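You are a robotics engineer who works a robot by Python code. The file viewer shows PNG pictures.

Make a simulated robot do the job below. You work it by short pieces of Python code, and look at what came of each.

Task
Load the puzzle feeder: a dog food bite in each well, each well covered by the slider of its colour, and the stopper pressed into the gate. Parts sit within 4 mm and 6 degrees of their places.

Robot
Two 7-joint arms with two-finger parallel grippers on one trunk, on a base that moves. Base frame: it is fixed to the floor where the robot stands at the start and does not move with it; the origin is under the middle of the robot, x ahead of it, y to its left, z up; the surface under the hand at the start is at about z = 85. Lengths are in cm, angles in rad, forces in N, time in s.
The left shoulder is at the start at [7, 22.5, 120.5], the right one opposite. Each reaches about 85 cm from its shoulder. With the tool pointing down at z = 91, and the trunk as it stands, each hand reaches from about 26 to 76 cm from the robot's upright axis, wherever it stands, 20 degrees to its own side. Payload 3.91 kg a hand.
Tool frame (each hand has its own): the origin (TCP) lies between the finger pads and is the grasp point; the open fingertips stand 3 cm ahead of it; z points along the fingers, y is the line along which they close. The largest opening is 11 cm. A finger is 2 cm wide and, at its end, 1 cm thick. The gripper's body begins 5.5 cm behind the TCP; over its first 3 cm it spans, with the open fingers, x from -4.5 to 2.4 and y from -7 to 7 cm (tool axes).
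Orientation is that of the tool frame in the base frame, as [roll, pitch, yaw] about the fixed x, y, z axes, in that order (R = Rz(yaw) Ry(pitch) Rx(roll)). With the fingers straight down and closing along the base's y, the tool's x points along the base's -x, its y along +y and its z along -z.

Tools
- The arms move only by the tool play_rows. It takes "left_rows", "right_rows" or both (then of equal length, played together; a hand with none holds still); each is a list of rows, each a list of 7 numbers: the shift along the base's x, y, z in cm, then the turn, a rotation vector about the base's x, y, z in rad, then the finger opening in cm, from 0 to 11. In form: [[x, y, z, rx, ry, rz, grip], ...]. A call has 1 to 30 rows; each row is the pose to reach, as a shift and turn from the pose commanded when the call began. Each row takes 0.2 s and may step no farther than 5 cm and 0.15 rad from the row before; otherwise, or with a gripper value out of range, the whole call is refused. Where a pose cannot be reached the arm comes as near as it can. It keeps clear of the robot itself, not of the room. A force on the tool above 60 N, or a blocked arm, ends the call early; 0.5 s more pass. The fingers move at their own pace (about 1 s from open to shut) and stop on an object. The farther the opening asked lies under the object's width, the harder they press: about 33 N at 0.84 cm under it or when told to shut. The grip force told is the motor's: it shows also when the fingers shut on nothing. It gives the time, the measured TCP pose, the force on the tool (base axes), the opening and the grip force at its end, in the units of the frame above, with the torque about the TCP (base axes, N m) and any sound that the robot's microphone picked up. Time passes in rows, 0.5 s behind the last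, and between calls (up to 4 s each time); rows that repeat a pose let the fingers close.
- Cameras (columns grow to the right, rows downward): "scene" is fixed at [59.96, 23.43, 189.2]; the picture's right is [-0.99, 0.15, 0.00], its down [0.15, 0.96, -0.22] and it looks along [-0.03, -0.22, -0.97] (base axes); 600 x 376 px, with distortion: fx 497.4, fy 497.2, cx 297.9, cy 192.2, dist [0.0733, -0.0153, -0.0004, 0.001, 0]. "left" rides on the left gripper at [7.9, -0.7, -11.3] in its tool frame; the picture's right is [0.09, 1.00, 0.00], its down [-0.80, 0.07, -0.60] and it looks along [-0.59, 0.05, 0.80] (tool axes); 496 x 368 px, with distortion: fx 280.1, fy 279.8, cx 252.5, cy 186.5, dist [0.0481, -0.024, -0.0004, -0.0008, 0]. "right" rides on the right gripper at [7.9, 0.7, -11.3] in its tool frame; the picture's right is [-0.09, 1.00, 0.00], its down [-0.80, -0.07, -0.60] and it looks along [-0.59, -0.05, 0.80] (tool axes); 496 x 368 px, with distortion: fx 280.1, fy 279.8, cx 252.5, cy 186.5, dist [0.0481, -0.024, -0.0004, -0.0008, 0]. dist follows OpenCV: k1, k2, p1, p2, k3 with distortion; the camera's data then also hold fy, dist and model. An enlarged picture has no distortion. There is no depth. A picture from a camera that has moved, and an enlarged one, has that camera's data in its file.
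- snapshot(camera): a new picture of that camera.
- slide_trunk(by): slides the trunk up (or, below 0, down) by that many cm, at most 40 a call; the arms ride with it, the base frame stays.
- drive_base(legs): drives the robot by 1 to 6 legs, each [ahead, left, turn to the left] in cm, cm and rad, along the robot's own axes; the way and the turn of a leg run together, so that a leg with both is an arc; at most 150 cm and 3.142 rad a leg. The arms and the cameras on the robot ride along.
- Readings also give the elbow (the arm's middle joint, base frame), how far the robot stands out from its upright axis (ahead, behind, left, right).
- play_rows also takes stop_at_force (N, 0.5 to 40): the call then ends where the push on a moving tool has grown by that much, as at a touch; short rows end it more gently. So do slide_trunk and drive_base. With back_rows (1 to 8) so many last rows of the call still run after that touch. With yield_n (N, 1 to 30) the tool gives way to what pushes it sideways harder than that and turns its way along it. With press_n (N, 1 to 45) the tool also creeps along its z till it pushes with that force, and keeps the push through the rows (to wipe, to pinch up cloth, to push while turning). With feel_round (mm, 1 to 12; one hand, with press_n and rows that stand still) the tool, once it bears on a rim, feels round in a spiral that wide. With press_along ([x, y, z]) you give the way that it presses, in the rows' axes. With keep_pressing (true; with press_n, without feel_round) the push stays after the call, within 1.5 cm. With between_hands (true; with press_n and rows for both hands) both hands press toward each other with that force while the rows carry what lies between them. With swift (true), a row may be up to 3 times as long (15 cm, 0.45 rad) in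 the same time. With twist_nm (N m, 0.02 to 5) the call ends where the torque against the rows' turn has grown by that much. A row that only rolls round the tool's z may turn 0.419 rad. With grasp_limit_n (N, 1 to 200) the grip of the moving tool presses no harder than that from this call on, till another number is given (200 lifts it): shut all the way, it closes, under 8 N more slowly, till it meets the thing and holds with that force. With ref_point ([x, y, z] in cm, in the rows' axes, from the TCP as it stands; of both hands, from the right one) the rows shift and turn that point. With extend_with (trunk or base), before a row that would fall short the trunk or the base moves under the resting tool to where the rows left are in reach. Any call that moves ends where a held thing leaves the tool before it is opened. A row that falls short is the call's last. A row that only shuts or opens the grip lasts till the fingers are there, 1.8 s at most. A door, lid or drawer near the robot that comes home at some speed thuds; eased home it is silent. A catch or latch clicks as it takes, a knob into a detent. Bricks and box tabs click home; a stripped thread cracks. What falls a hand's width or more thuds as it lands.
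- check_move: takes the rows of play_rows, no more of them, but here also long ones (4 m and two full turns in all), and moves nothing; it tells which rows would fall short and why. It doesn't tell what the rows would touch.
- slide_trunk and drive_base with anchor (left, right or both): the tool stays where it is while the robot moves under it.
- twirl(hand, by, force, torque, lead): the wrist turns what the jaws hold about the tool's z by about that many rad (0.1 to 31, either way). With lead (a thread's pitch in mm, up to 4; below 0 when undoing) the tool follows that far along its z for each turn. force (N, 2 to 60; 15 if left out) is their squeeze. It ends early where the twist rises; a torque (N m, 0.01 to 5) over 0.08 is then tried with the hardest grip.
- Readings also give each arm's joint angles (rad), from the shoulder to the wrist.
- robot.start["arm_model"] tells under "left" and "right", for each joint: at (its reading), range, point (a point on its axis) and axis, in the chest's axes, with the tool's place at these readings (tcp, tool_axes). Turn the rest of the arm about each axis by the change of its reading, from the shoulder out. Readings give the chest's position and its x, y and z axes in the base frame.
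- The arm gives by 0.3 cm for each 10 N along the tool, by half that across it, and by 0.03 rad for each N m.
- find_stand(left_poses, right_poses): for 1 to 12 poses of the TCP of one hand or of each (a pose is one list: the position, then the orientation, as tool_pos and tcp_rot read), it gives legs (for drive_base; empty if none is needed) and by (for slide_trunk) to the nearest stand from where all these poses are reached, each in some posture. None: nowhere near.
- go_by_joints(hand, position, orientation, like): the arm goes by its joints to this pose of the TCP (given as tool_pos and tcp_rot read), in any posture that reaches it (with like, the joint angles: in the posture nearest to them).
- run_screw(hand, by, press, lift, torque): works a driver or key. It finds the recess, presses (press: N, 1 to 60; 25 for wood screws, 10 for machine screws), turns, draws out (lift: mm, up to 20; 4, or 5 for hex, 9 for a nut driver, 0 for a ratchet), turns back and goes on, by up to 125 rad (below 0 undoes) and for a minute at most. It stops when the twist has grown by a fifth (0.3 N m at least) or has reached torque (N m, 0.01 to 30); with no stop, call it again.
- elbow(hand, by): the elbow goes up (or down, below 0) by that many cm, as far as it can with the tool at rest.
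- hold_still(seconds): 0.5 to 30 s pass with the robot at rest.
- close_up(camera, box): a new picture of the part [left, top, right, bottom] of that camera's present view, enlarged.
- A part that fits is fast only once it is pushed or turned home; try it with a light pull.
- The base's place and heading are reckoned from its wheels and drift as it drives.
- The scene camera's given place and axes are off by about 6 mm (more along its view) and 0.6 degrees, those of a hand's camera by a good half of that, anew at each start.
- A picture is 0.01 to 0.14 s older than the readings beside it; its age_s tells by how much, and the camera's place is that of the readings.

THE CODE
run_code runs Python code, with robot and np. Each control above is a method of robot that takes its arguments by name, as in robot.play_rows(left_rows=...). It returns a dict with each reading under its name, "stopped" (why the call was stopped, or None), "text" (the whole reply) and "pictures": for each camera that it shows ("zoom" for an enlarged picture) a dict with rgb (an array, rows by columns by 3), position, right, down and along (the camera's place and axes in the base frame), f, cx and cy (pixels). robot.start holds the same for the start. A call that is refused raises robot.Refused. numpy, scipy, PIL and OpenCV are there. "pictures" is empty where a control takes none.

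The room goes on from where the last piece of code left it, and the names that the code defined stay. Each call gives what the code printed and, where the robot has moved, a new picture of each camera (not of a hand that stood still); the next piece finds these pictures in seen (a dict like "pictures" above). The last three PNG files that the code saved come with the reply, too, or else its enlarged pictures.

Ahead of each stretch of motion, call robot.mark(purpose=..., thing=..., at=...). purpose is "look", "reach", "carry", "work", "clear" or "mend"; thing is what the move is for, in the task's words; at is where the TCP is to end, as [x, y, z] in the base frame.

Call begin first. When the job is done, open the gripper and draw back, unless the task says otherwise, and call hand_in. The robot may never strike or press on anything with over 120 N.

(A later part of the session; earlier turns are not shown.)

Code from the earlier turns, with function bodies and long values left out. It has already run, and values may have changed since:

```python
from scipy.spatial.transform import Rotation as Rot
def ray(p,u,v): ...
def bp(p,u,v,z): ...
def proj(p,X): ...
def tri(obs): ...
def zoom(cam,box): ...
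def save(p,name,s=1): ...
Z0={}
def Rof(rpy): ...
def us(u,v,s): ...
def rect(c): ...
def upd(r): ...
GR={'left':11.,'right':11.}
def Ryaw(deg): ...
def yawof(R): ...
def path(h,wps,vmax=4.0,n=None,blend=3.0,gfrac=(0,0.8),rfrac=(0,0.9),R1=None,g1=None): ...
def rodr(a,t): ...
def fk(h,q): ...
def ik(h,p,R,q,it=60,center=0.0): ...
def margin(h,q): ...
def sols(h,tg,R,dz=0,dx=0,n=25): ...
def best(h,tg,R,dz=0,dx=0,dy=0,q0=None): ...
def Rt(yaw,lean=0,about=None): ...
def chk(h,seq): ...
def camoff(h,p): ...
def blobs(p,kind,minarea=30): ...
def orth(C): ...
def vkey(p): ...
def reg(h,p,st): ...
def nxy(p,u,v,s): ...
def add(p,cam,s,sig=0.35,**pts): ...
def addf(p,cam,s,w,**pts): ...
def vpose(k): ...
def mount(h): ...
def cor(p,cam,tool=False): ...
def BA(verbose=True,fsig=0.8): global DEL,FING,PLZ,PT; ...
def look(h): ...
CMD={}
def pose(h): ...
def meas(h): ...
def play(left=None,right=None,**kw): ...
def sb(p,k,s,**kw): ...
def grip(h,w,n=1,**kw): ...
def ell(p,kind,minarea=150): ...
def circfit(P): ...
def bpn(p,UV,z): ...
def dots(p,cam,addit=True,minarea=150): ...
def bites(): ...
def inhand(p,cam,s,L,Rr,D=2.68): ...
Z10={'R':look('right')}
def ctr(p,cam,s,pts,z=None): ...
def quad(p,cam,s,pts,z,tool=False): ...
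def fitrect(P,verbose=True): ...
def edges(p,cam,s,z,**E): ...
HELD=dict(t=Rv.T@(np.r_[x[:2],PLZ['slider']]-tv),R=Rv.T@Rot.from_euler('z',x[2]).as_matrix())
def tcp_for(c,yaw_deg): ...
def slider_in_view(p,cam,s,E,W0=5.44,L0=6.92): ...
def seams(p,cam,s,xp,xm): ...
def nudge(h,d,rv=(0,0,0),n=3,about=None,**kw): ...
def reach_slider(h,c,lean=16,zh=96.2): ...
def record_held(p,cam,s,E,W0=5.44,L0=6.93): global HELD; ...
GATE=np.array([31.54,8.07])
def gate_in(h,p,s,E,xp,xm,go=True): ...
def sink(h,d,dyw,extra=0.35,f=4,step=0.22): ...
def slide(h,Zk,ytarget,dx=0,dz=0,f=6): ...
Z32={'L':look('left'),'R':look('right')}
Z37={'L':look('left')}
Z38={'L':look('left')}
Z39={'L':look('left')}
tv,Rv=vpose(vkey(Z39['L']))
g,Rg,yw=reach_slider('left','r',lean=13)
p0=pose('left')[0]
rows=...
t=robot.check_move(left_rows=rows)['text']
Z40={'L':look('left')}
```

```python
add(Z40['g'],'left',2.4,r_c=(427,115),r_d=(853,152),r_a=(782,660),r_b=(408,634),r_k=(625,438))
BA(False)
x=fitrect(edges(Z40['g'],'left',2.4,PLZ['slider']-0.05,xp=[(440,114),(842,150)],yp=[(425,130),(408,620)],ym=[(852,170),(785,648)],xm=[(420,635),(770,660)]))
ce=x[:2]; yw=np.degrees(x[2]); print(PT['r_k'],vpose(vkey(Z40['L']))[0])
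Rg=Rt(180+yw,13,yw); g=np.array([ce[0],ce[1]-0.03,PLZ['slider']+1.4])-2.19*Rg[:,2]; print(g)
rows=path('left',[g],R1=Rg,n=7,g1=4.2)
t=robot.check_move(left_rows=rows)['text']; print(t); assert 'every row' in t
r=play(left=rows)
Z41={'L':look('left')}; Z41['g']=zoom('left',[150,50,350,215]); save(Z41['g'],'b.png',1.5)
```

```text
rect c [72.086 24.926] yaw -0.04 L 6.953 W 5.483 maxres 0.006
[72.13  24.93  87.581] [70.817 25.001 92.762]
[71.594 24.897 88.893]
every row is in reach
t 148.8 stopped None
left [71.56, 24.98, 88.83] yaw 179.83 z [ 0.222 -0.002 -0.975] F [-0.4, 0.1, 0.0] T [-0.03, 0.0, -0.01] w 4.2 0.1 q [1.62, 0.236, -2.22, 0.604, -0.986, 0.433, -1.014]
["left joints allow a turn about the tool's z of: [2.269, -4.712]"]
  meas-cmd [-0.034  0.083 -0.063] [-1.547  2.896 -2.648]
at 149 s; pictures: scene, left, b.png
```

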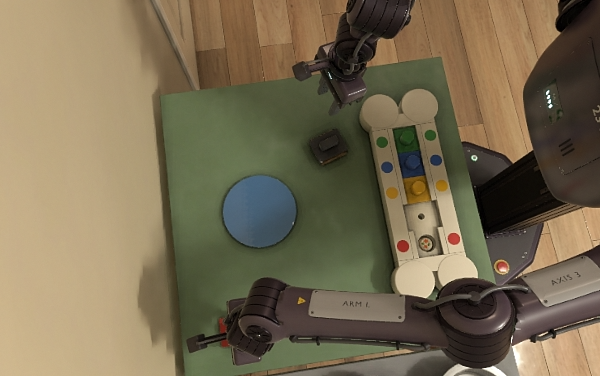

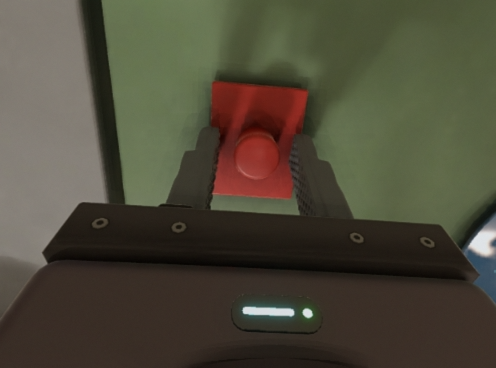

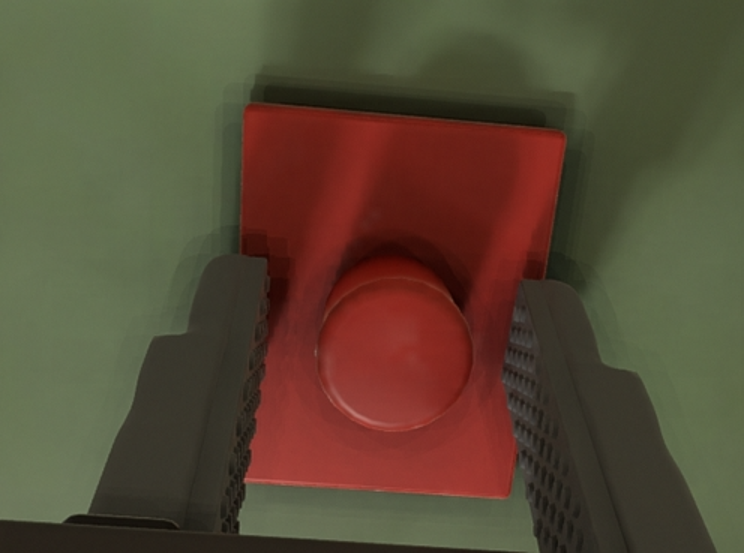

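```python
r=grip('left',0,grasp_limit_n=25)
Z42={'L':look('left')}; Z42['g']=zoom('left',[175,65,335,207]); save(Z42['g'],'b.png',2.4)
```

```text
t 150.5 stopped None
left [71.55, 24.81, 88.83] yaw 179.94 z [ 0.225 -0.002 -0.974] F [-0.6, -0.3, -0.2] T [-0.01, 0.0, 0.01] w 2.42 22.8 q [1.621, 0.237, -2.215, 0.609, -0.986, 0.426, -1.009]
["left joints allow a turn about the tool's z of: [2.269, -4.712]"]
  meas-cmd [-0.044 -0.087 -0.063] [-1.552 -0.106 -0.65 ]
at 151 s; pictures: scene, left, b.png
```

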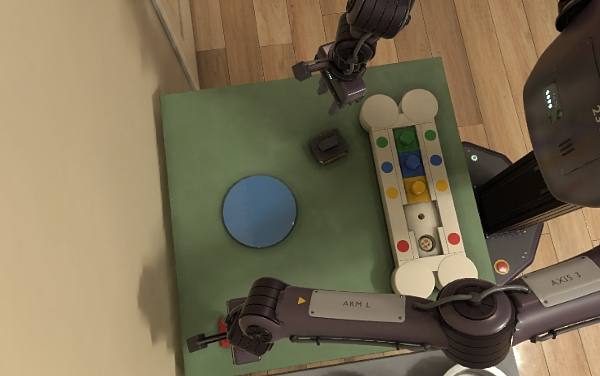

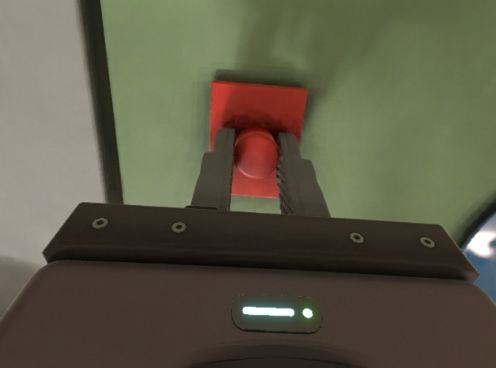

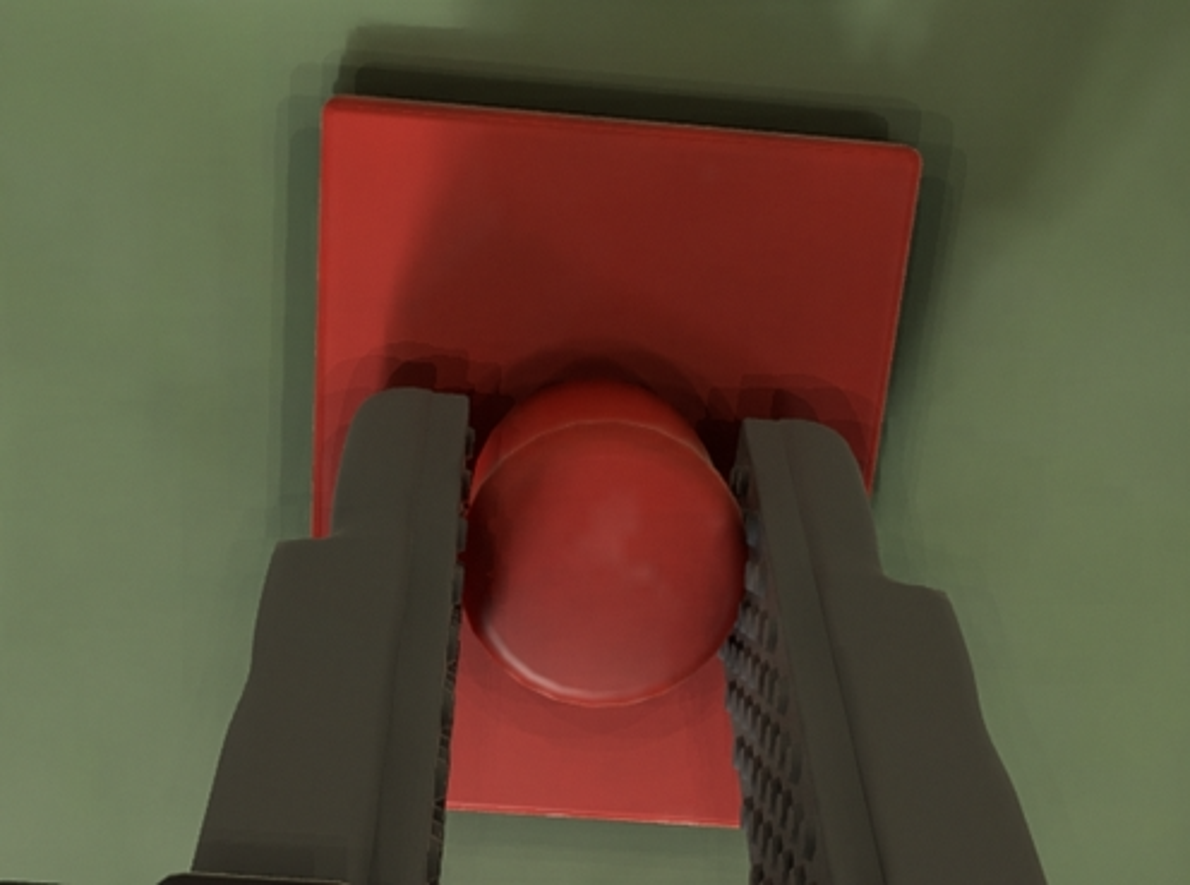

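```python
record_held(Z42['g'],'left',2.4,dict(xp=[(340,98.5),(908,148.5)],yp=[(322,118),(311,535)],ym=[(921,168),(872,490)],xm=[(450,810),(738,828)]))
tg,Rg=tcp_for([GATE[0]+0.06,GATE[1]+0.08,PLZ['dots']+0.95],0.3); print(tg)
robot.mark(purpose='carry',thing='red slider to the gate',at=[float(tg[0]),float(tg[1]),91.8])
p0=pose('left')[0]
rows=path('left',[p0+[-1.5,0,6.6],[tg[0],tg[1],95.4],tg],R1=Rg,rfrac=(0.15,0.8),blend=3.5,vmax=3.0)
t=robot.check_move(left_rows=rows)['text']; print(len(rows),t); assert 'every row' in t
r=play(left=rows)
Z43={'L':look('left')}; Z43['g']=zoom('left',[155,55,355,210]); save(Z43['g'],'b.png',2.4)
dots(Z43['L'],'left'); BA(False)
```

```text
rect c [72.097 24.842] yaw 0.14 L 6.994 W 5.494 maxres 0.004
dz 0.11216140000432626
rect c [72.127 24.849] yaw 0.14 L 6.947 W 5.458 maxres 0.004
{'t': array([-0.2  , -0.006,  3.396]), 'R': array([[ 0.974, -0.002,  0.225],
       [-0.003, -1.   ,  0.002],
       [ 0.225, -0.003, -0.974]])}
[31.03   8.149 93.206]
25 every row is in reach
t 156.6 stopped None
left [31.04, 8.16, 93.17] yaw 179.94 z [ 0.225 -0.002 -0.974] F [0.1, -0.3, -0.7] T [-0.01, -0.04, -0.05] w 2.42 22.9 q [1.965, 0.403, -1.993, 2.442, -1.22, -0.169, 0.405]
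["left joints allow a turn about the tool's z of: [3.491, -2.618]"]
  meas-cmd [ 0.01   0.011 -0.036] [ 0.325  0.29  -3.611]
left db1 [36.784 -3.21 ] r 1.168 e 0.016
left dy1 [36.789  2.399] r 1.216 e 0.015
left dr1 [36.795 13.625] r 1.214 e 0.013
at 157 s; pictures: scene, left, b.png
```

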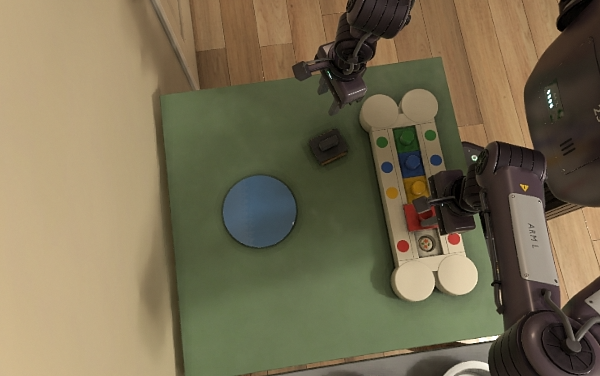

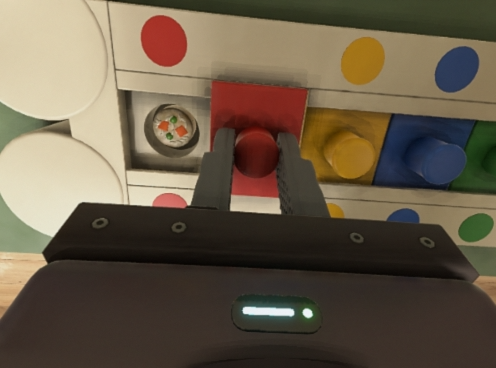

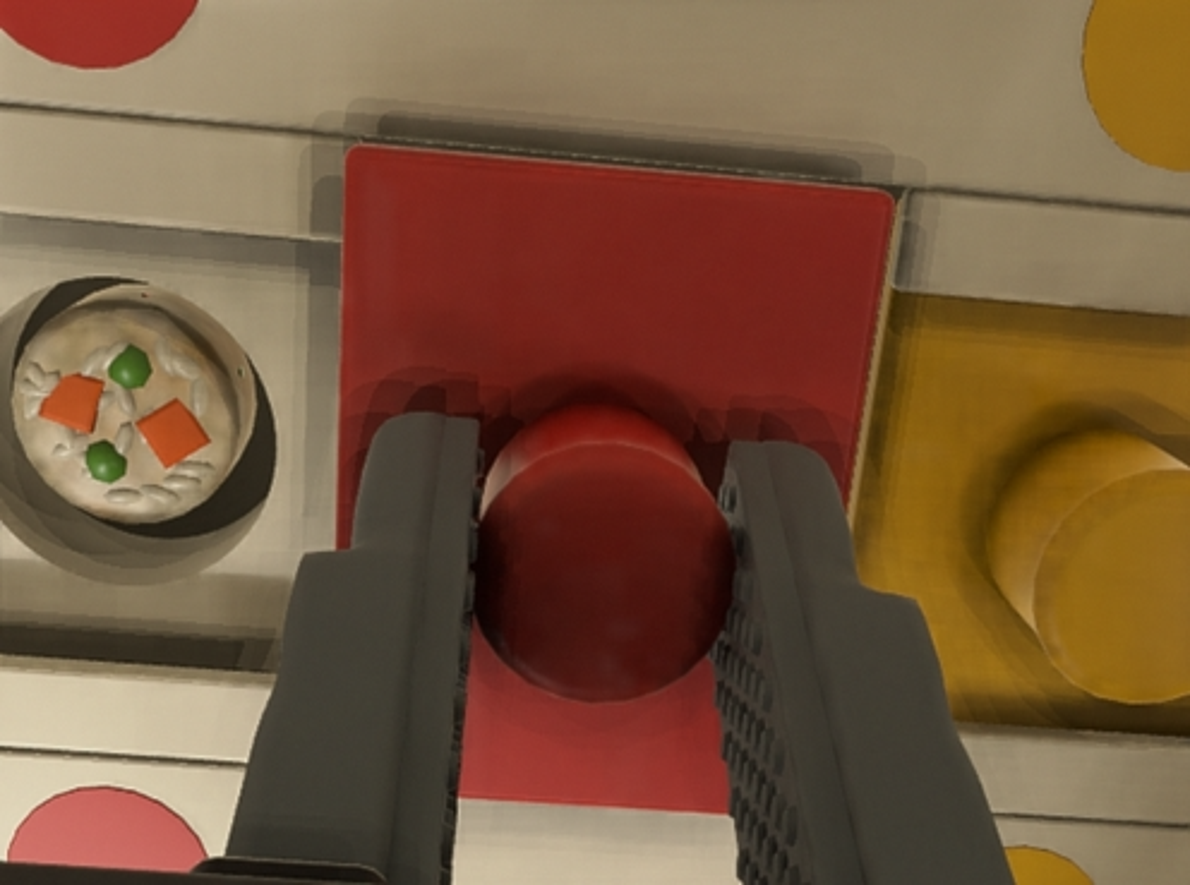

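```python
Er=dict(xp=[(362,146),(880,191)],yp=[(344,168),(336,545)],ym=[(894,212),(848,505)],xm=[(462,798),(725,814)])
d,dyw,nn=gate_in('left',Z43['g'],2.4,Er,[(0,104),(335,135),(910,190),(1189,213)],[(0,747),(245,763),(996,815),(1189,826)])
assert np.abs(d[:2]).max()<0.25 and abs(dyw)<1
def sink(h,d,dyw,extra=0.35,f=4,step=0.22):
    zs=[0.08,0.2]+list(np.arange(0.2+step,-d[2]+extra+step*0.5,step))
    rows=[[float(d[0]*min(1,(k+1)*0.7)),float(d[1]*min(1,(k+1)*0.7)),-float(z),0,0,float(np.radians(dyw)*min(1,(k+1)*0.7)),GR[h]] for k,z in enumerate(zs)]
    return play(**{h:rows},stop_at_force=f)
z0=vpose(vkey(Z43['L']))[0][2]
r=sink('left',d,dyw if abs(dyw)>0.3 else 0)
Z44={'L':look('left')}; Z44['g']=zoom('left',[155,55,355,210]); save(Z44['g'],'b.png',2)
dots(Z44['L'],'left'); BA(False); print(vpose(vkey(Z44['L']))[0],vpose(vkey(Z44['L']))[0][2]-z0)
```

```text
size scale 1.0014286470644236 dz 0.023924096040733315 L/W 1.2736406071074677
rect c [ 0.011 -0.   ] yaw 0.08 L 6.939 W 5.448 maxres 0.006
  world [31.622  8.217 89.786] yaw 0.24 normal [-0. -0.  1.]
rect c [0.018 0.001] yaw 0.08 L 6.929 W 5.441 maxres 0.006
  world [31.628  8.218 89.81 ] yaw 0.24 normal [-0. -0.  1.]
seams x 35.105 28.006 mid 31.555 width 7.098 yaw -0.07 -0.05
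offset [-0.066 -0.164 -1.48 ] dyaw -0.2936969874520944 normal [-0. -0.  1.]
t 159.0 stopped stopped in row 9 (left hand): the force on the tool changed by as much as was asked; the commanded pose now lies on the row's line, as far along as the tool got
left [30.98, 8.01, 91.87] yaw -179.94 z [ 0.225 -0.001 -0.974] F [-0.4, -0.6, 0.1] T [0.01, -0.02, -0.01] w 2.42 22.9 q [1.929, 0.38, -2.018, 2.419, -1.21, -0.215, 0.403]
["left joints allow a turn about the tool's z of: [3.491, -2.618]", "stopped in row 9 (left hand): the force on the tool changed by as much as was asked; the commanded pose now lies on the row's line, as far along as the tool got"]
left db1 [36.741 -3.102] r 1.170 e 0.017
left dy1 [36.744  2.484] r 1.216 e 0.015
left dr1 [36.747 13.694] r 1.216 e 0.012
[31.01   7.973 91.839] -1.3011406582803744
at 159 s; pictures: scene, left, b.png
```

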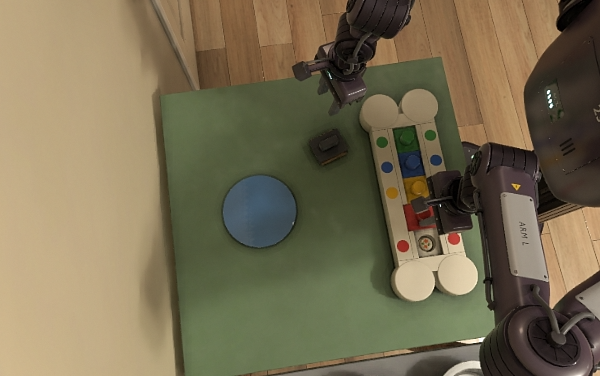

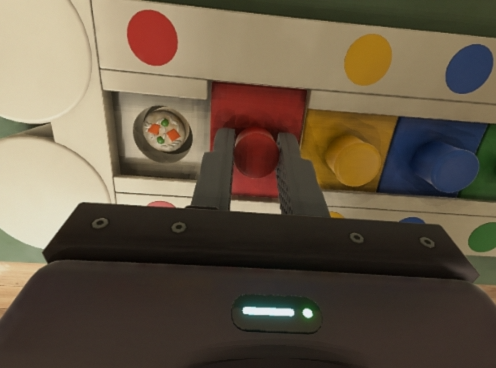

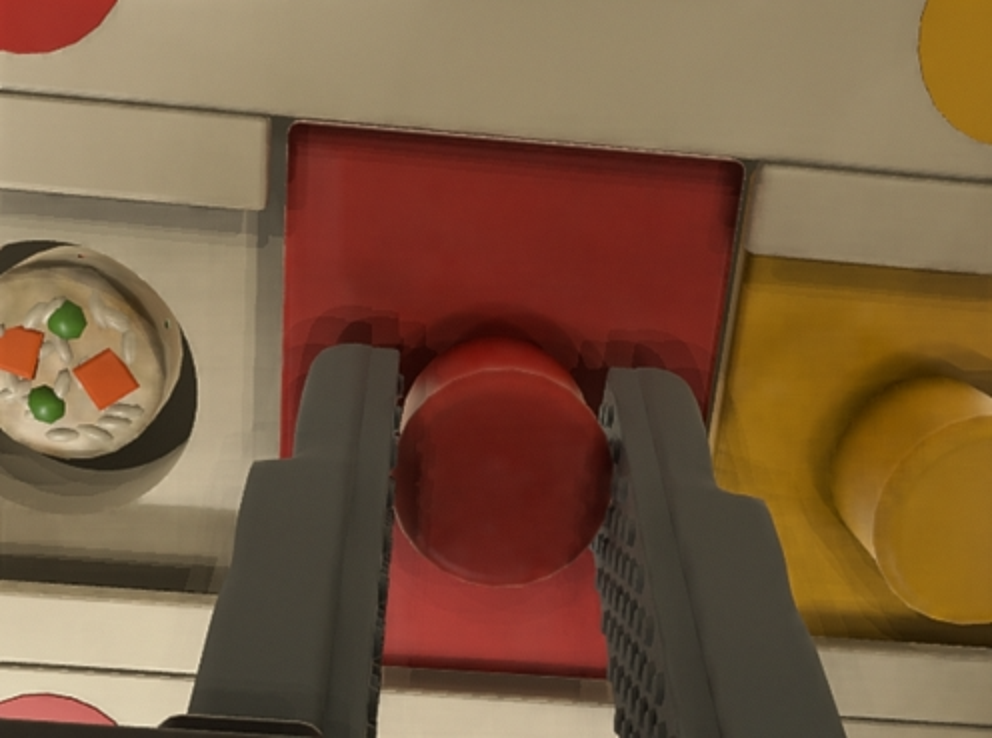

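```python
robot.mark(purpose='work',thing='red slider along the channel to its well',at=[31.0,13.68,91.8])
r=slide('left',Z44['L'],13.68,dx=-0.03,dz=-0.05)
Z45={'L':look('left')}; Z45['g']=zoom('left',[155,55,355,210]); save(Z45['g'],'b.png',2)
dots(Z45['L'],'left'); BA(False); tv,Rv=vpose(vkey(Z45['L'])); print(tv,tv+Rv@HELD['t'],PT['dr1'])
```

```text
slider [31.581  7.974 88.485] dy 5.705744129011734
every row is in reach
t 162.1 stopped None
left [30.86, 13.66, 91.92] yaw 179.89 z [ 0.226 -0.005 -0.974] F [2.1, -3.2, 1.3] T [-0.06, -0.01, -0.03] w 2.42 22.4 q [1.963, 0.644, -2.114, 2.522, -1.19, -0.279, 0.215]
["left joints allow a turn about the tool's z of: [3.142, -2.793]"]
  meas-cmd [-0.12  -0.019  0.131] [-2.817 -0.524 -3.552]
left dr1 [36.739 13.64 ] r 1.206 e 0.014
[30.943 13.712 91.837] [31.518 13.699 88.484] [36.773 13.658 88.908]
at 162 s; pictures: scene, left, b.png
```

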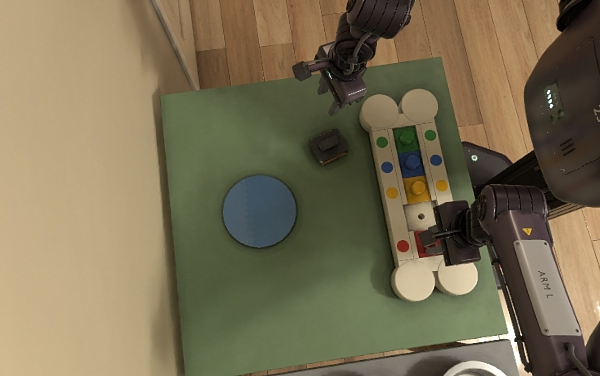

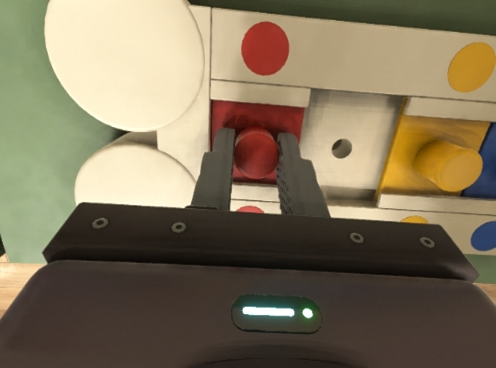

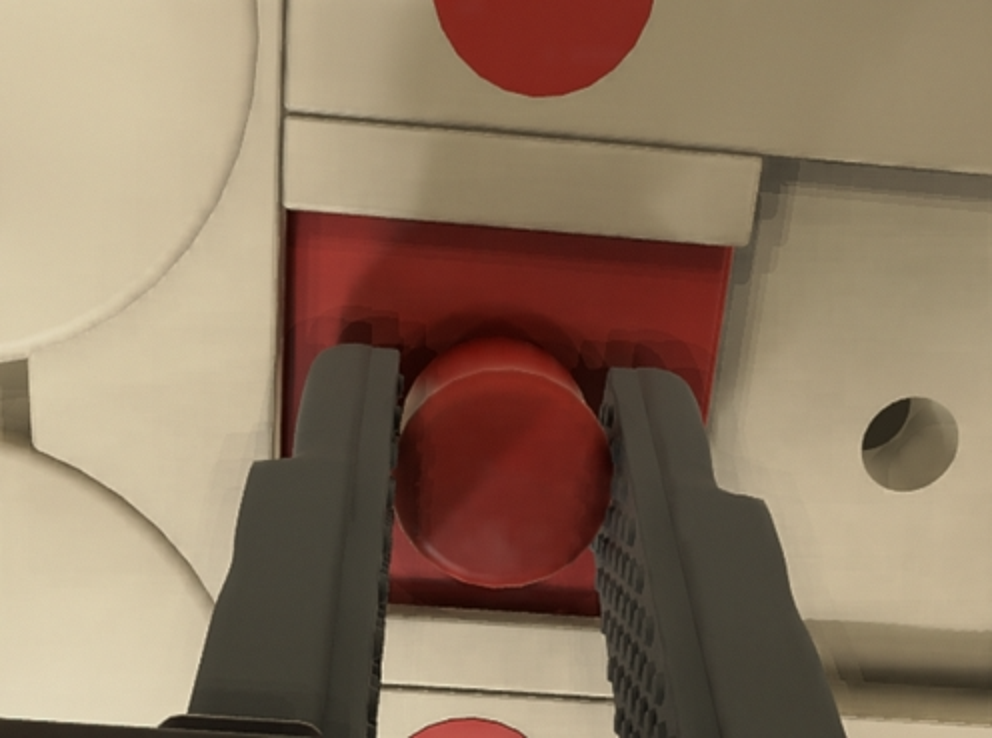

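```python
X,e=tri([(cor(Z0['st'],'scene'),*us(468,238,1.6)),(cor(Z10['s'],'right'),*us(552,557,2.2)),(cor(Z32['s'],'right'),*us(540,500,2.4)),(cor(Z0['rst'],'right'),*us(678,342,2.5))]); print('handle top',X,e)
ce,L,W,a1,a2=rect('s'); print(ce,L,W,a1,a2); sy=(a1+a2)/2
Rs=Rt(180+sy); g=np.array([ce[0],ce[1],PLZ['stop']+3.06+0.12])
robot.mark(purpose='clear',thing='red slider',at=[48,28,104])
r=grip('left',3.1)
p0=pose('left')[0]
ll=path('left',[p0+[1.6,0,4.5],[48,28,104]],R1=Rt(180,0),rfrac=(0.1,0.7),blend=2.5,n=14)
rr=path('right',[g+[0,0,6.5],g+[0,0,3.4]],R1=Rs,g1=4.0,rfrac=(0,0.8),blend=2.5,n=14)
t=robot.check_move(left_rows=ll,right_rows=rr)['text']; print(t); assert 'every row' in t
robot.mark(purpose='reach',thing='stopper',at=[float(x) for x in g])
r=play(left=ll,right=rr)
Z46={'R':look('right')}; Z46['g']=zoom('right',[160,45,340,200]); save(Z46['g'],'b.png',2.4)
Z46['s']=zoom('scene',[375,180,475,265]); save(Z46['s'],'a.png',1.6)
```

```text
handle top [ 47.924 -10.452  89.163] [np.float64(0.005265960099103217), np.float64(0.0797196757628121), np.float64(0.07927706277370927), np.float64(0.1524297398927745)]
[ 47.898 -10.441  86.985] 6.872851425331176 5.390452867924929 17.33033166814599 17.185046539592648
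t 163.1 stopped None
left [30.74, 13.83, 91.73] yaw -179.71 z [ 0.223 -0.002 -0.975] F [-0.5, -0.2, 1.0] T [0.02, 0.01, 0.02] w 3.11 0.0 q [1.962, 0.646, -2.115, 2.519, -1.19, -0.278, 0.216]
["left joints allow a turn about the tool's z of: [3.142, -2.793]"]
  meas-cmd [-0.24   0.151 -0.059] [-1.85   2.469  3.677]
every row is in reach
t 167.0 stopped None
left [47.78, 27.97, 103.88] yaw -179.89 z [ 0.002 -0.002 -1.   ] F [0.2, -0.2, 0.5] T [0.01, 0.0, -0.01] w 3.11 0.1 q [2.278, 0.867, -2.213, 1.812, -1.393, 0.401, -0.733]
right [47.96, -10.53, 93.5] yaw -162.93 z [ 0.004 -0.003 -1.   ] F [-1.2, 0.6, 0.2] T [-0.02, -0.04, 0.01] w 3.99 0.2 q [1.977, 0.421, -2.143, 1.761, -1.114, 0.281, -0.565]
["left joints allow a turn about the tool's z of: [2.269, -3.665]", "right joints allow a turn about the tool's z of: [3.665, -2.618]"]
  meas-cmd [-0.22 -0.03 -0.12] [-1.591 -2.002  1.998]
  meas-cmd [ 0.062 -0.089 -0.065] [-2.547 -3.927 -3.209]
at 167 s; pictures: scene, right, left, b.png, a.png
```

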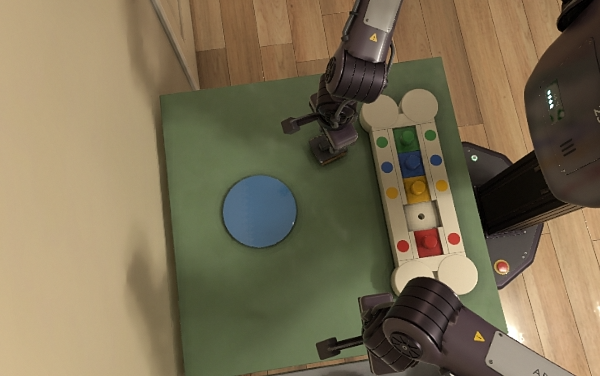

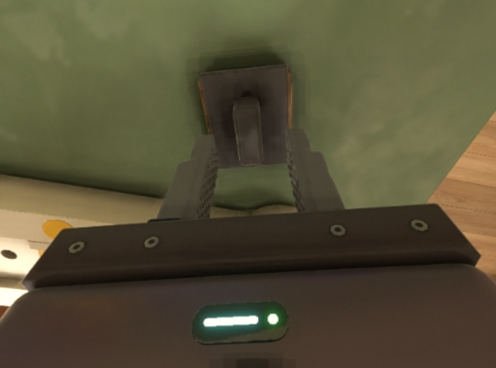

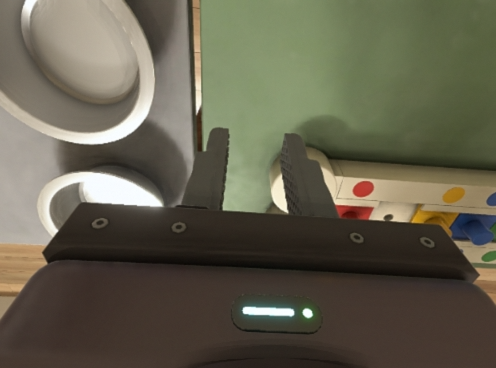

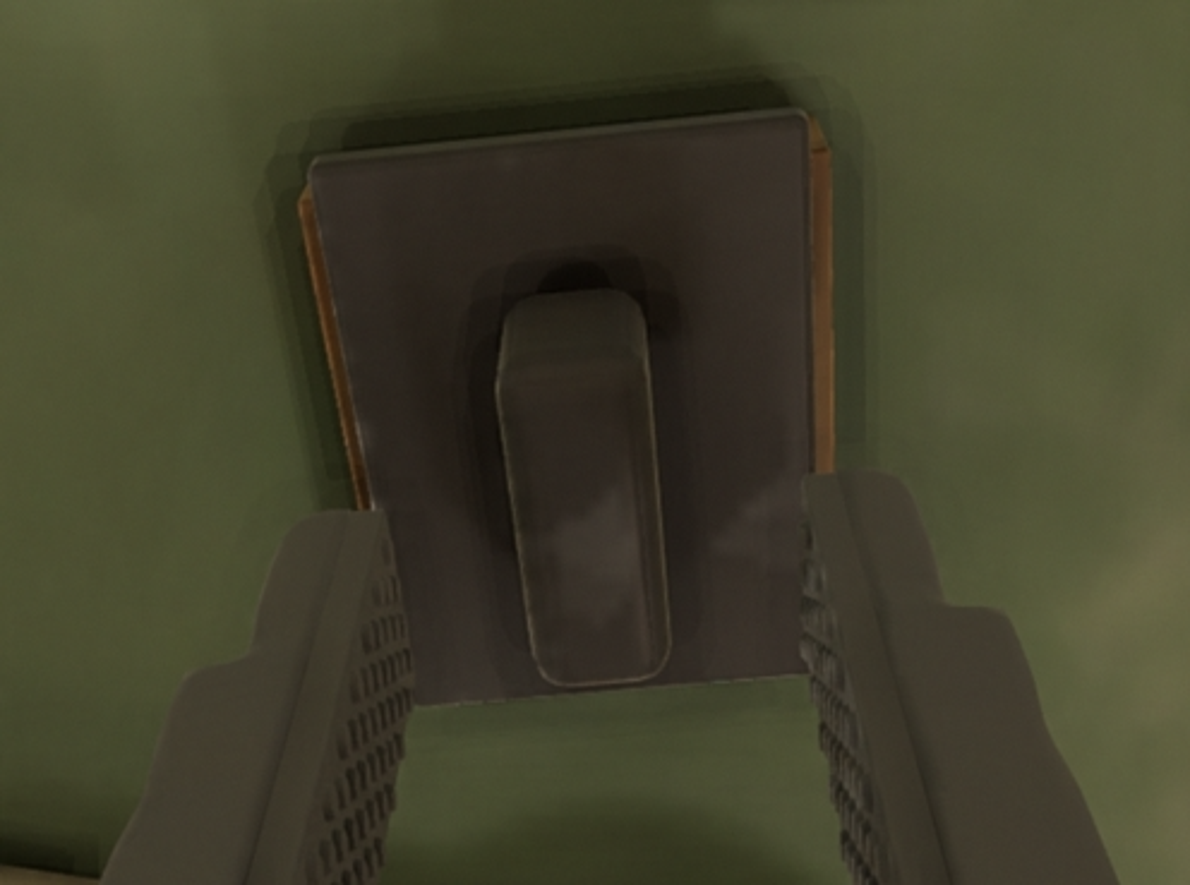

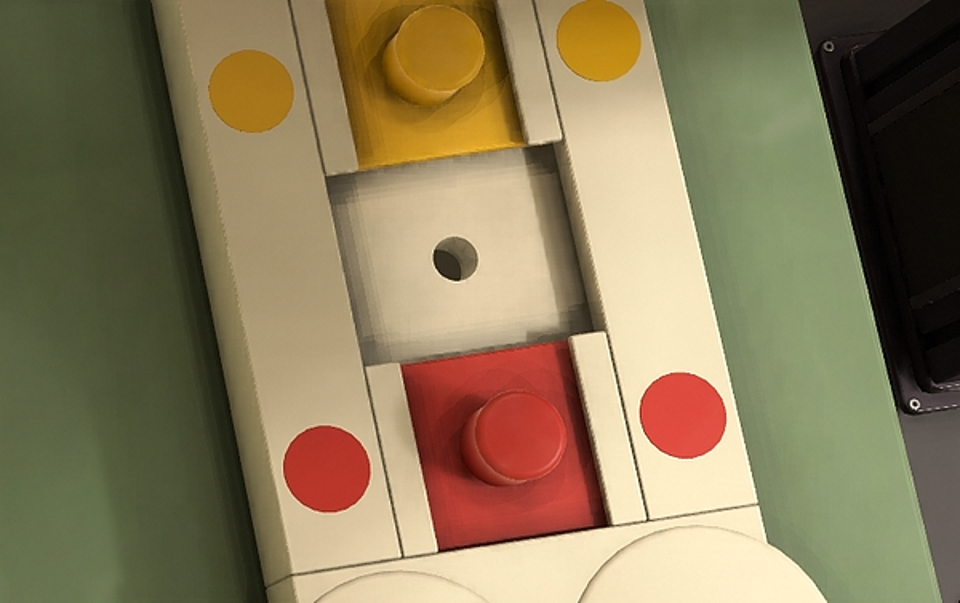

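```python
add(Z46['g'],'right',2.4,s_c=(308,169),s_d=(807,120)); BA(False)
x=fitrect(edges(Z46['g'],'right',2.4,PLZ['stop']-0.05,xp=[(322,168),(798,121)],yp=[(310,185),(374,508)],ym=[(809,135),(815,470)],xm=[(418,706),(800,674)]))
print(PLZ,vpose(vkey(Z46['R']))[0])
sy=np.degrees(x[2]); Rs=Rt(180+sy+0.1); g=np.array([x[0],x[1]+0.04,PLZ['stop']+3.06+0.15]); print(g)
r=play(right=path('right',[g],R1=Rs,n=6,g1=3.3),stop_at_force=4)
Z47={'R':look('right')}; Z47['g']=zoom('right',[160,55,340,210]); save(Z47['g'],'b.png',1.6)
```

```text
rect c [ 47.877 -10.455] yaw 17.38 L 6.902 W 5.413 maxres 0.006
{'slider': np.float64(85.34632614099615), 'knob': np.float64(87.5746516955287), 'dots': np.float64(88.89475485918126), 'stop': np.float64(86.97201658175221), 'carrot': np.float64(87.25336375926318)} [ 47.983 -10.55   93.496]
[ 47.877 -10.415  90.182]
t 169.4 stopped stopped in row 6 (right hand): the force on the tool changed by as much as was asked; the commanded pose now lies on the row's line, as far along as the tool got
right [47.94, -10.44, 90.24] yaw -162.98 z [-0.001  0.001 -1.   ] F [0.1, 0.6, -0.2] T [0.03, 0.0, 0.0] w 3.3 0.0 q [1.906, 0.41, -2.166, 1.735, -1.07, 0.229, -0.576]
["right joints allow a turn about the tool's z of: [3.665, -2.618]", "stopped in row 6 (right hand): the force on the tool changed by as much as was asked; the commanded pose now lies on the row's line, as far along as the tool got"]
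at 169 s; pictures: scene, right, b.png
```

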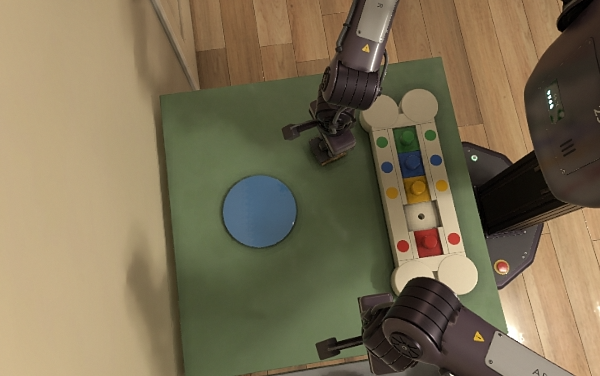

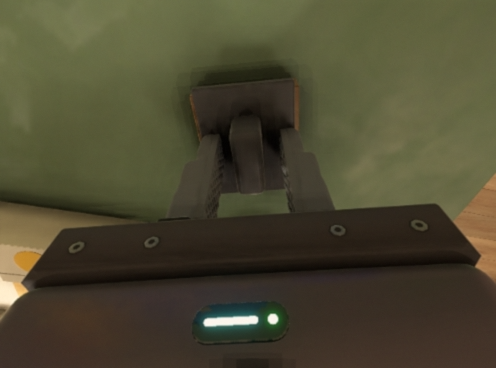

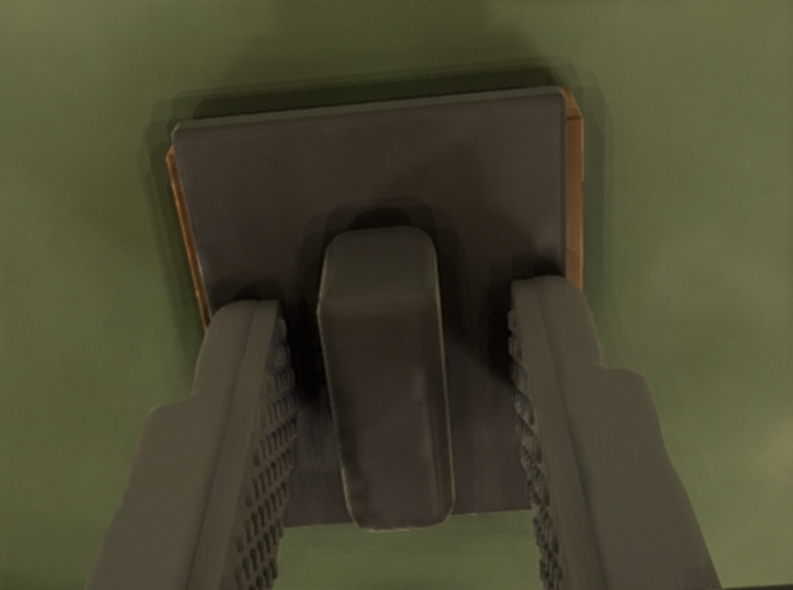

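```python
x=fitrect(edges(Z47['g'],'right',1.6,PLZ['stop']-0.05,xp=[(185,135),(558,97)],yp=[(173,150),(209,315)],ym=[(566,110),(566,272)],xm=[(288,528),(528,510)]))
tv,Rv=vpose(vkey(Z47['R'])); print(tv,Rv.T@(np.r_[x[:2],PLZ['stop']]-tv),yawof(Rv))
off=Rv.T@(np.r_[x[:2],PLZ['stop']]-tv); sh=Rv[:,1]*off[1]*0.8+[0,0,0.04]; print(sh)
CMD['right']=(tv,Rv)
r=play(right=[[*map(float,sh),0,0,0,2.6],[*map(float,sh),0,0,0,0]],grasp_limit_n=200)
Z48={'R':look('right')}; Z48['g']=zoom('right',[170,65,330,205]); save(Z48['g'],'b.png',2.4)
```

```text
rect c [ 47.869 -10.344] yaw 17.45 L 6.918 W 5.437 maxres 0.011
[ 47.947 -10.468  90.225] [-0.038 -0.136  3.253] -162.99369330350333
[-0.032  0.104  0.04 ]
t 170.0 stopped None
right [47.87, -10.47, 90.27] yaw -162.98 z [-0.002  0.001 -1.   ] F [-0.8, 0.0, 0.5] T [0.01, -0.03, 0.0] w 1.51 33.2 q [1.906, 0.407, -2.164, 1.733, -1.072, 0.23, -0.574]
["right joints allow a turn about the tool's z of: [3.665, -2.618]"]
  meas-cmd [-0.045 -0.106  0.005] [-0.692  1.781  0.184]
at 170 s; pictures: scene, right, b.png
```

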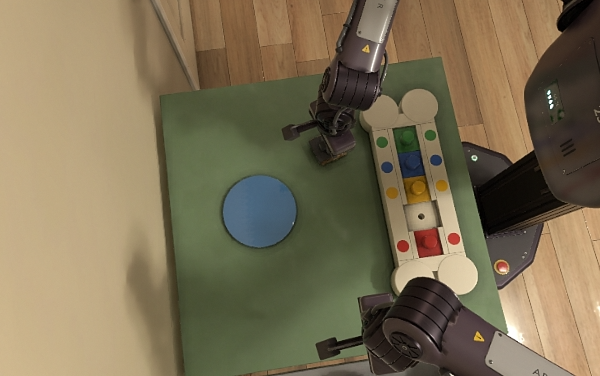

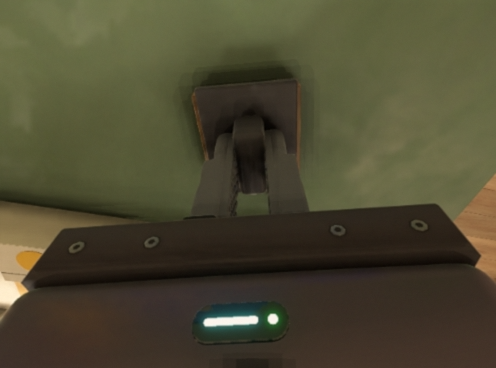

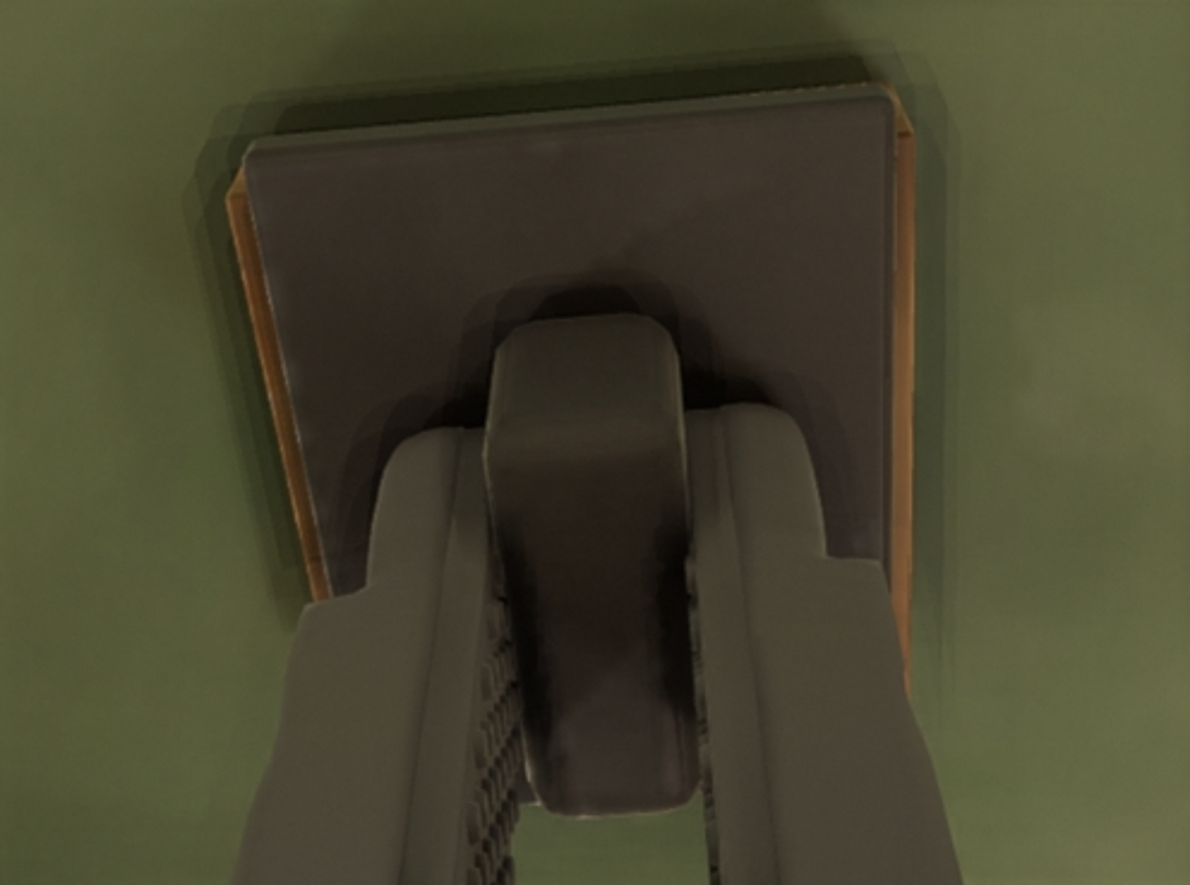

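```python
Es=dict(xp=[(262,156),(882,100)],yp=[(244,178),(331,595)],ym=[(894,120),(890,555)],xm=[(527,803)])
zs=PLZ['stop']-0.05; x=fitrect(edges(Z48['g'],'right',2.4,zs,**Es)); tv,Rv=vpose(vkey(Z48['R']))
HELD=dict(t=Rv.T@(np.r_[x[:2],PLZ['stop']]-tv),R=Rv.T@Rot.from_euler('z',x[2]).as_matrix()); print(HELD)
tg,Rg=tcp_for([GATE[0],GATE[1],PLZ['dots']+1.75],0); print(tg)
robot.mark(purpose='carry',thing='stopper to the gate',at=[float(tg[0]),float(tg[1]),91.6])
p0=pose('right')[0]
rows=path('right',[p0+[0,0,7.8],[tg[0],tg[1],98],tg],R1=Rg,rfrac=(0.25,0.78),blend=3.0,vmax=2.8)
t=robot.check_move(right_rows=rows)['text']; print(len(rows),t); assert 'every row' in t
r=play(right=rows)
Z49={'R':look('right')}; Z49['g']=zoom('right',[150,55,350,210]); save(Z49['g'],'b.png',2.4)
dots(Z49['R'],'right'); BA(False)
look('left'); save(zoom('left',[335,175,445,235]),'a.png',2)
```

```text
rect c [ 47.851 -10.466] yaw 16.95 L 6.912 W 5.404 maxres 0.004
{'t': array([-0.031,  0.004,  3.272]), 'R': array([[ 1.   ,  0.   , -0.002],
       [ 0.   , -1.   , -0.002],
       [-0.002,  0.002, -1.   ]])}
[31.576  8.068 93.916]
19 every row is in reach
t 174.2 stopped None
right [31.46, 8.07, 93.93] yaw -179.77 z [-0.005 -0.001 -1.   ] F [-0.5, -0.5, 0.3] T [0.0, 0.0, 0.0] w 1.5 33.2 q [1.93, -0.065, -1.873, 1.902, -1.148, 0.237, 0.387]
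["right joints allow a turn about the tool's z of: [2.618, -2.967]"]
  meas-cmd [-0.116  0.002  0.014] [-2.432  3.401  3.785]
right dy2 [26.326  2.547] r 1.197 e 0.025
right dy1 [36.709  2.551] r 1.221 e 0.015
right dr1 [36.71  13.753] r 1.200 e 0.014
at 174 s; pictures: scene, right, b.png, a.png
```

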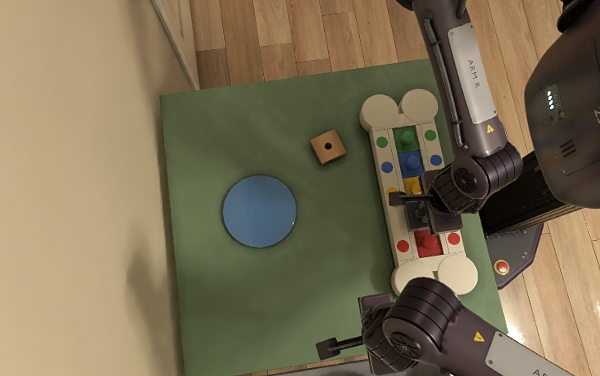

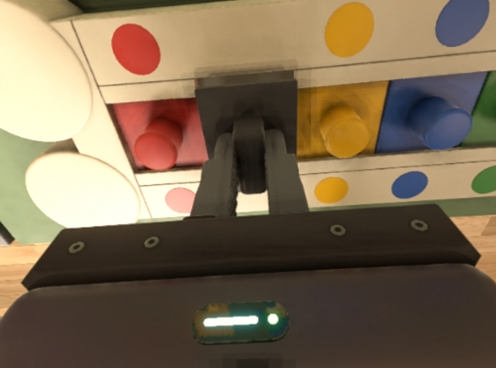

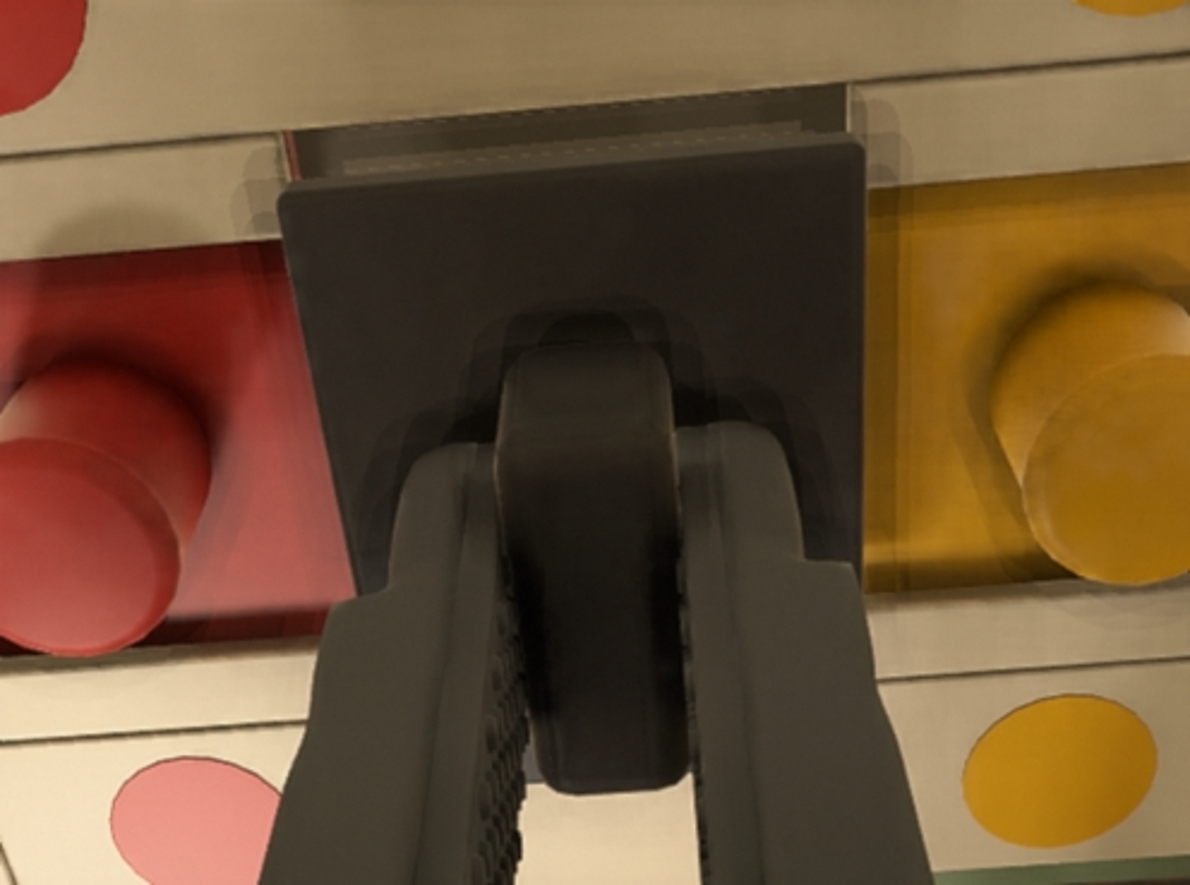

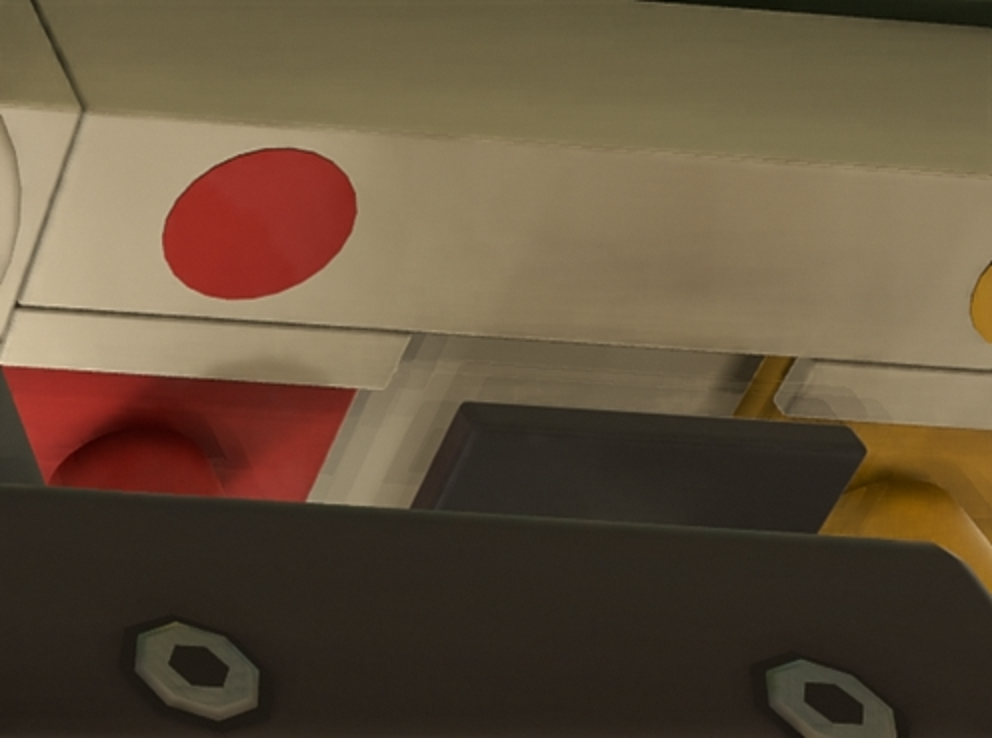

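```python
def stop_off(p,E,xp,xm):
    o=slider_in_view(p,'right',2.4,E,W0=5.41,L0=6.91); mid,gy=seams(p,'right',2.4,xp,xm)
    c=(o[0][0]*0.6+o[1][0]*0.4); Rw=o[1][1]; yw=np.degrees(np.arctan2(Rw[1,0],Rw[0,0]))
    gyc=(PT['dy1'][1]+PT['dr1'][1]+PT['dy2'][1]+PT['dr2'][1])/4
    d=np.array([mid+0.005-c[0],gyc-c[1],88.42-c[2]]); print('offset',d,'dyaw',gy-yw,'normal',Rw[:,2],'socket',PT['sock'],gyc); return d,gy-yw,Rw[:,2]
Es=dict(xp=[(292,195.5),(852,146)],yp=[(277,215),(355,595)],ym=[(865,165),(862,560)],xm=[(533,783)])
d,dyw,nn=stop_off(Z49['g'],Es,[(0,158),(275,133),(860,81),(1189,52)],[(0,743),(300,722),(885,680),(1189,659)])
print(vpose(vkey(Z49['R']))[0],pose('right')[0])
```

```text
size scale 1.0032325819362993 dz 0.048137409743829546 L/W 1.2815239905581055
rect c [-0.003  0.004] yaw -0.08 L 6.944 W 5.418 maxres 0.003
  world [31.518  7.973 90.604] yaw 0.16 normal [0.003 0.004 1.   ]
rect c [0.023 0.001] yaw -0.08 L 6.922 W 5.401 maxres 0.003
  world [31.544  7.971 90.652] yaw 0.16 normal [0.003 0.004 1.   ]
seams x 35.116 27.987 mid 31.551 width 7.129 yaw 0.07 -0.05
offset [ 0.028  0.086 -2.203] dyaw -0.1488780174543996 normal [0.003 0.004 1.   ] socket [31.57   8.046 87.823] 8.057916348906527
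[31.567  7.979 93.875] [31.576  8.068 93.916]
at 174 s; pictures: none, as the robot has not moved
```

```python
r=nudge('right',[d[0],d[1],-0.55],rv=(0.002,-0.002,0),n=3,about=pose('right')[1]@HELD['t'],stop_at_force=4)
Z50={'R':look('right')}; Z50['g']=zoom('right',[150,55,350,210]); save(Z50['g'],'b.png',2.4)
dots(Z50['R'],'right'); BA(False)
```

```text
t 175.1 stopped None
right [31.59, 8.12, 93.3] yaw -179.77 z [-0.005 -0.001 -1.   ] F [-0.7, 0.2, 0.4] T [0.02, -0.01, 0.0] w 1.5 32.7 q [1.92, -0.073, -1.883, 1.892, -1.143, 0.229, 0.384]
["right joints allow a turn about the tool's z of: [2.618, -2.793]"]
  meas-cmd [-0.008 -0.027 -0.066] [-4.436  5.397  3.786]
right dy2 [26.323  2.473] r 1.202 e 0.021
right dy1 [36.714  2.468] r 1.222 e 0.013
right dr1 [36.719 13.669] r 1.199 e 0.012
at 175 s; pictures: scene, right, b.png
```

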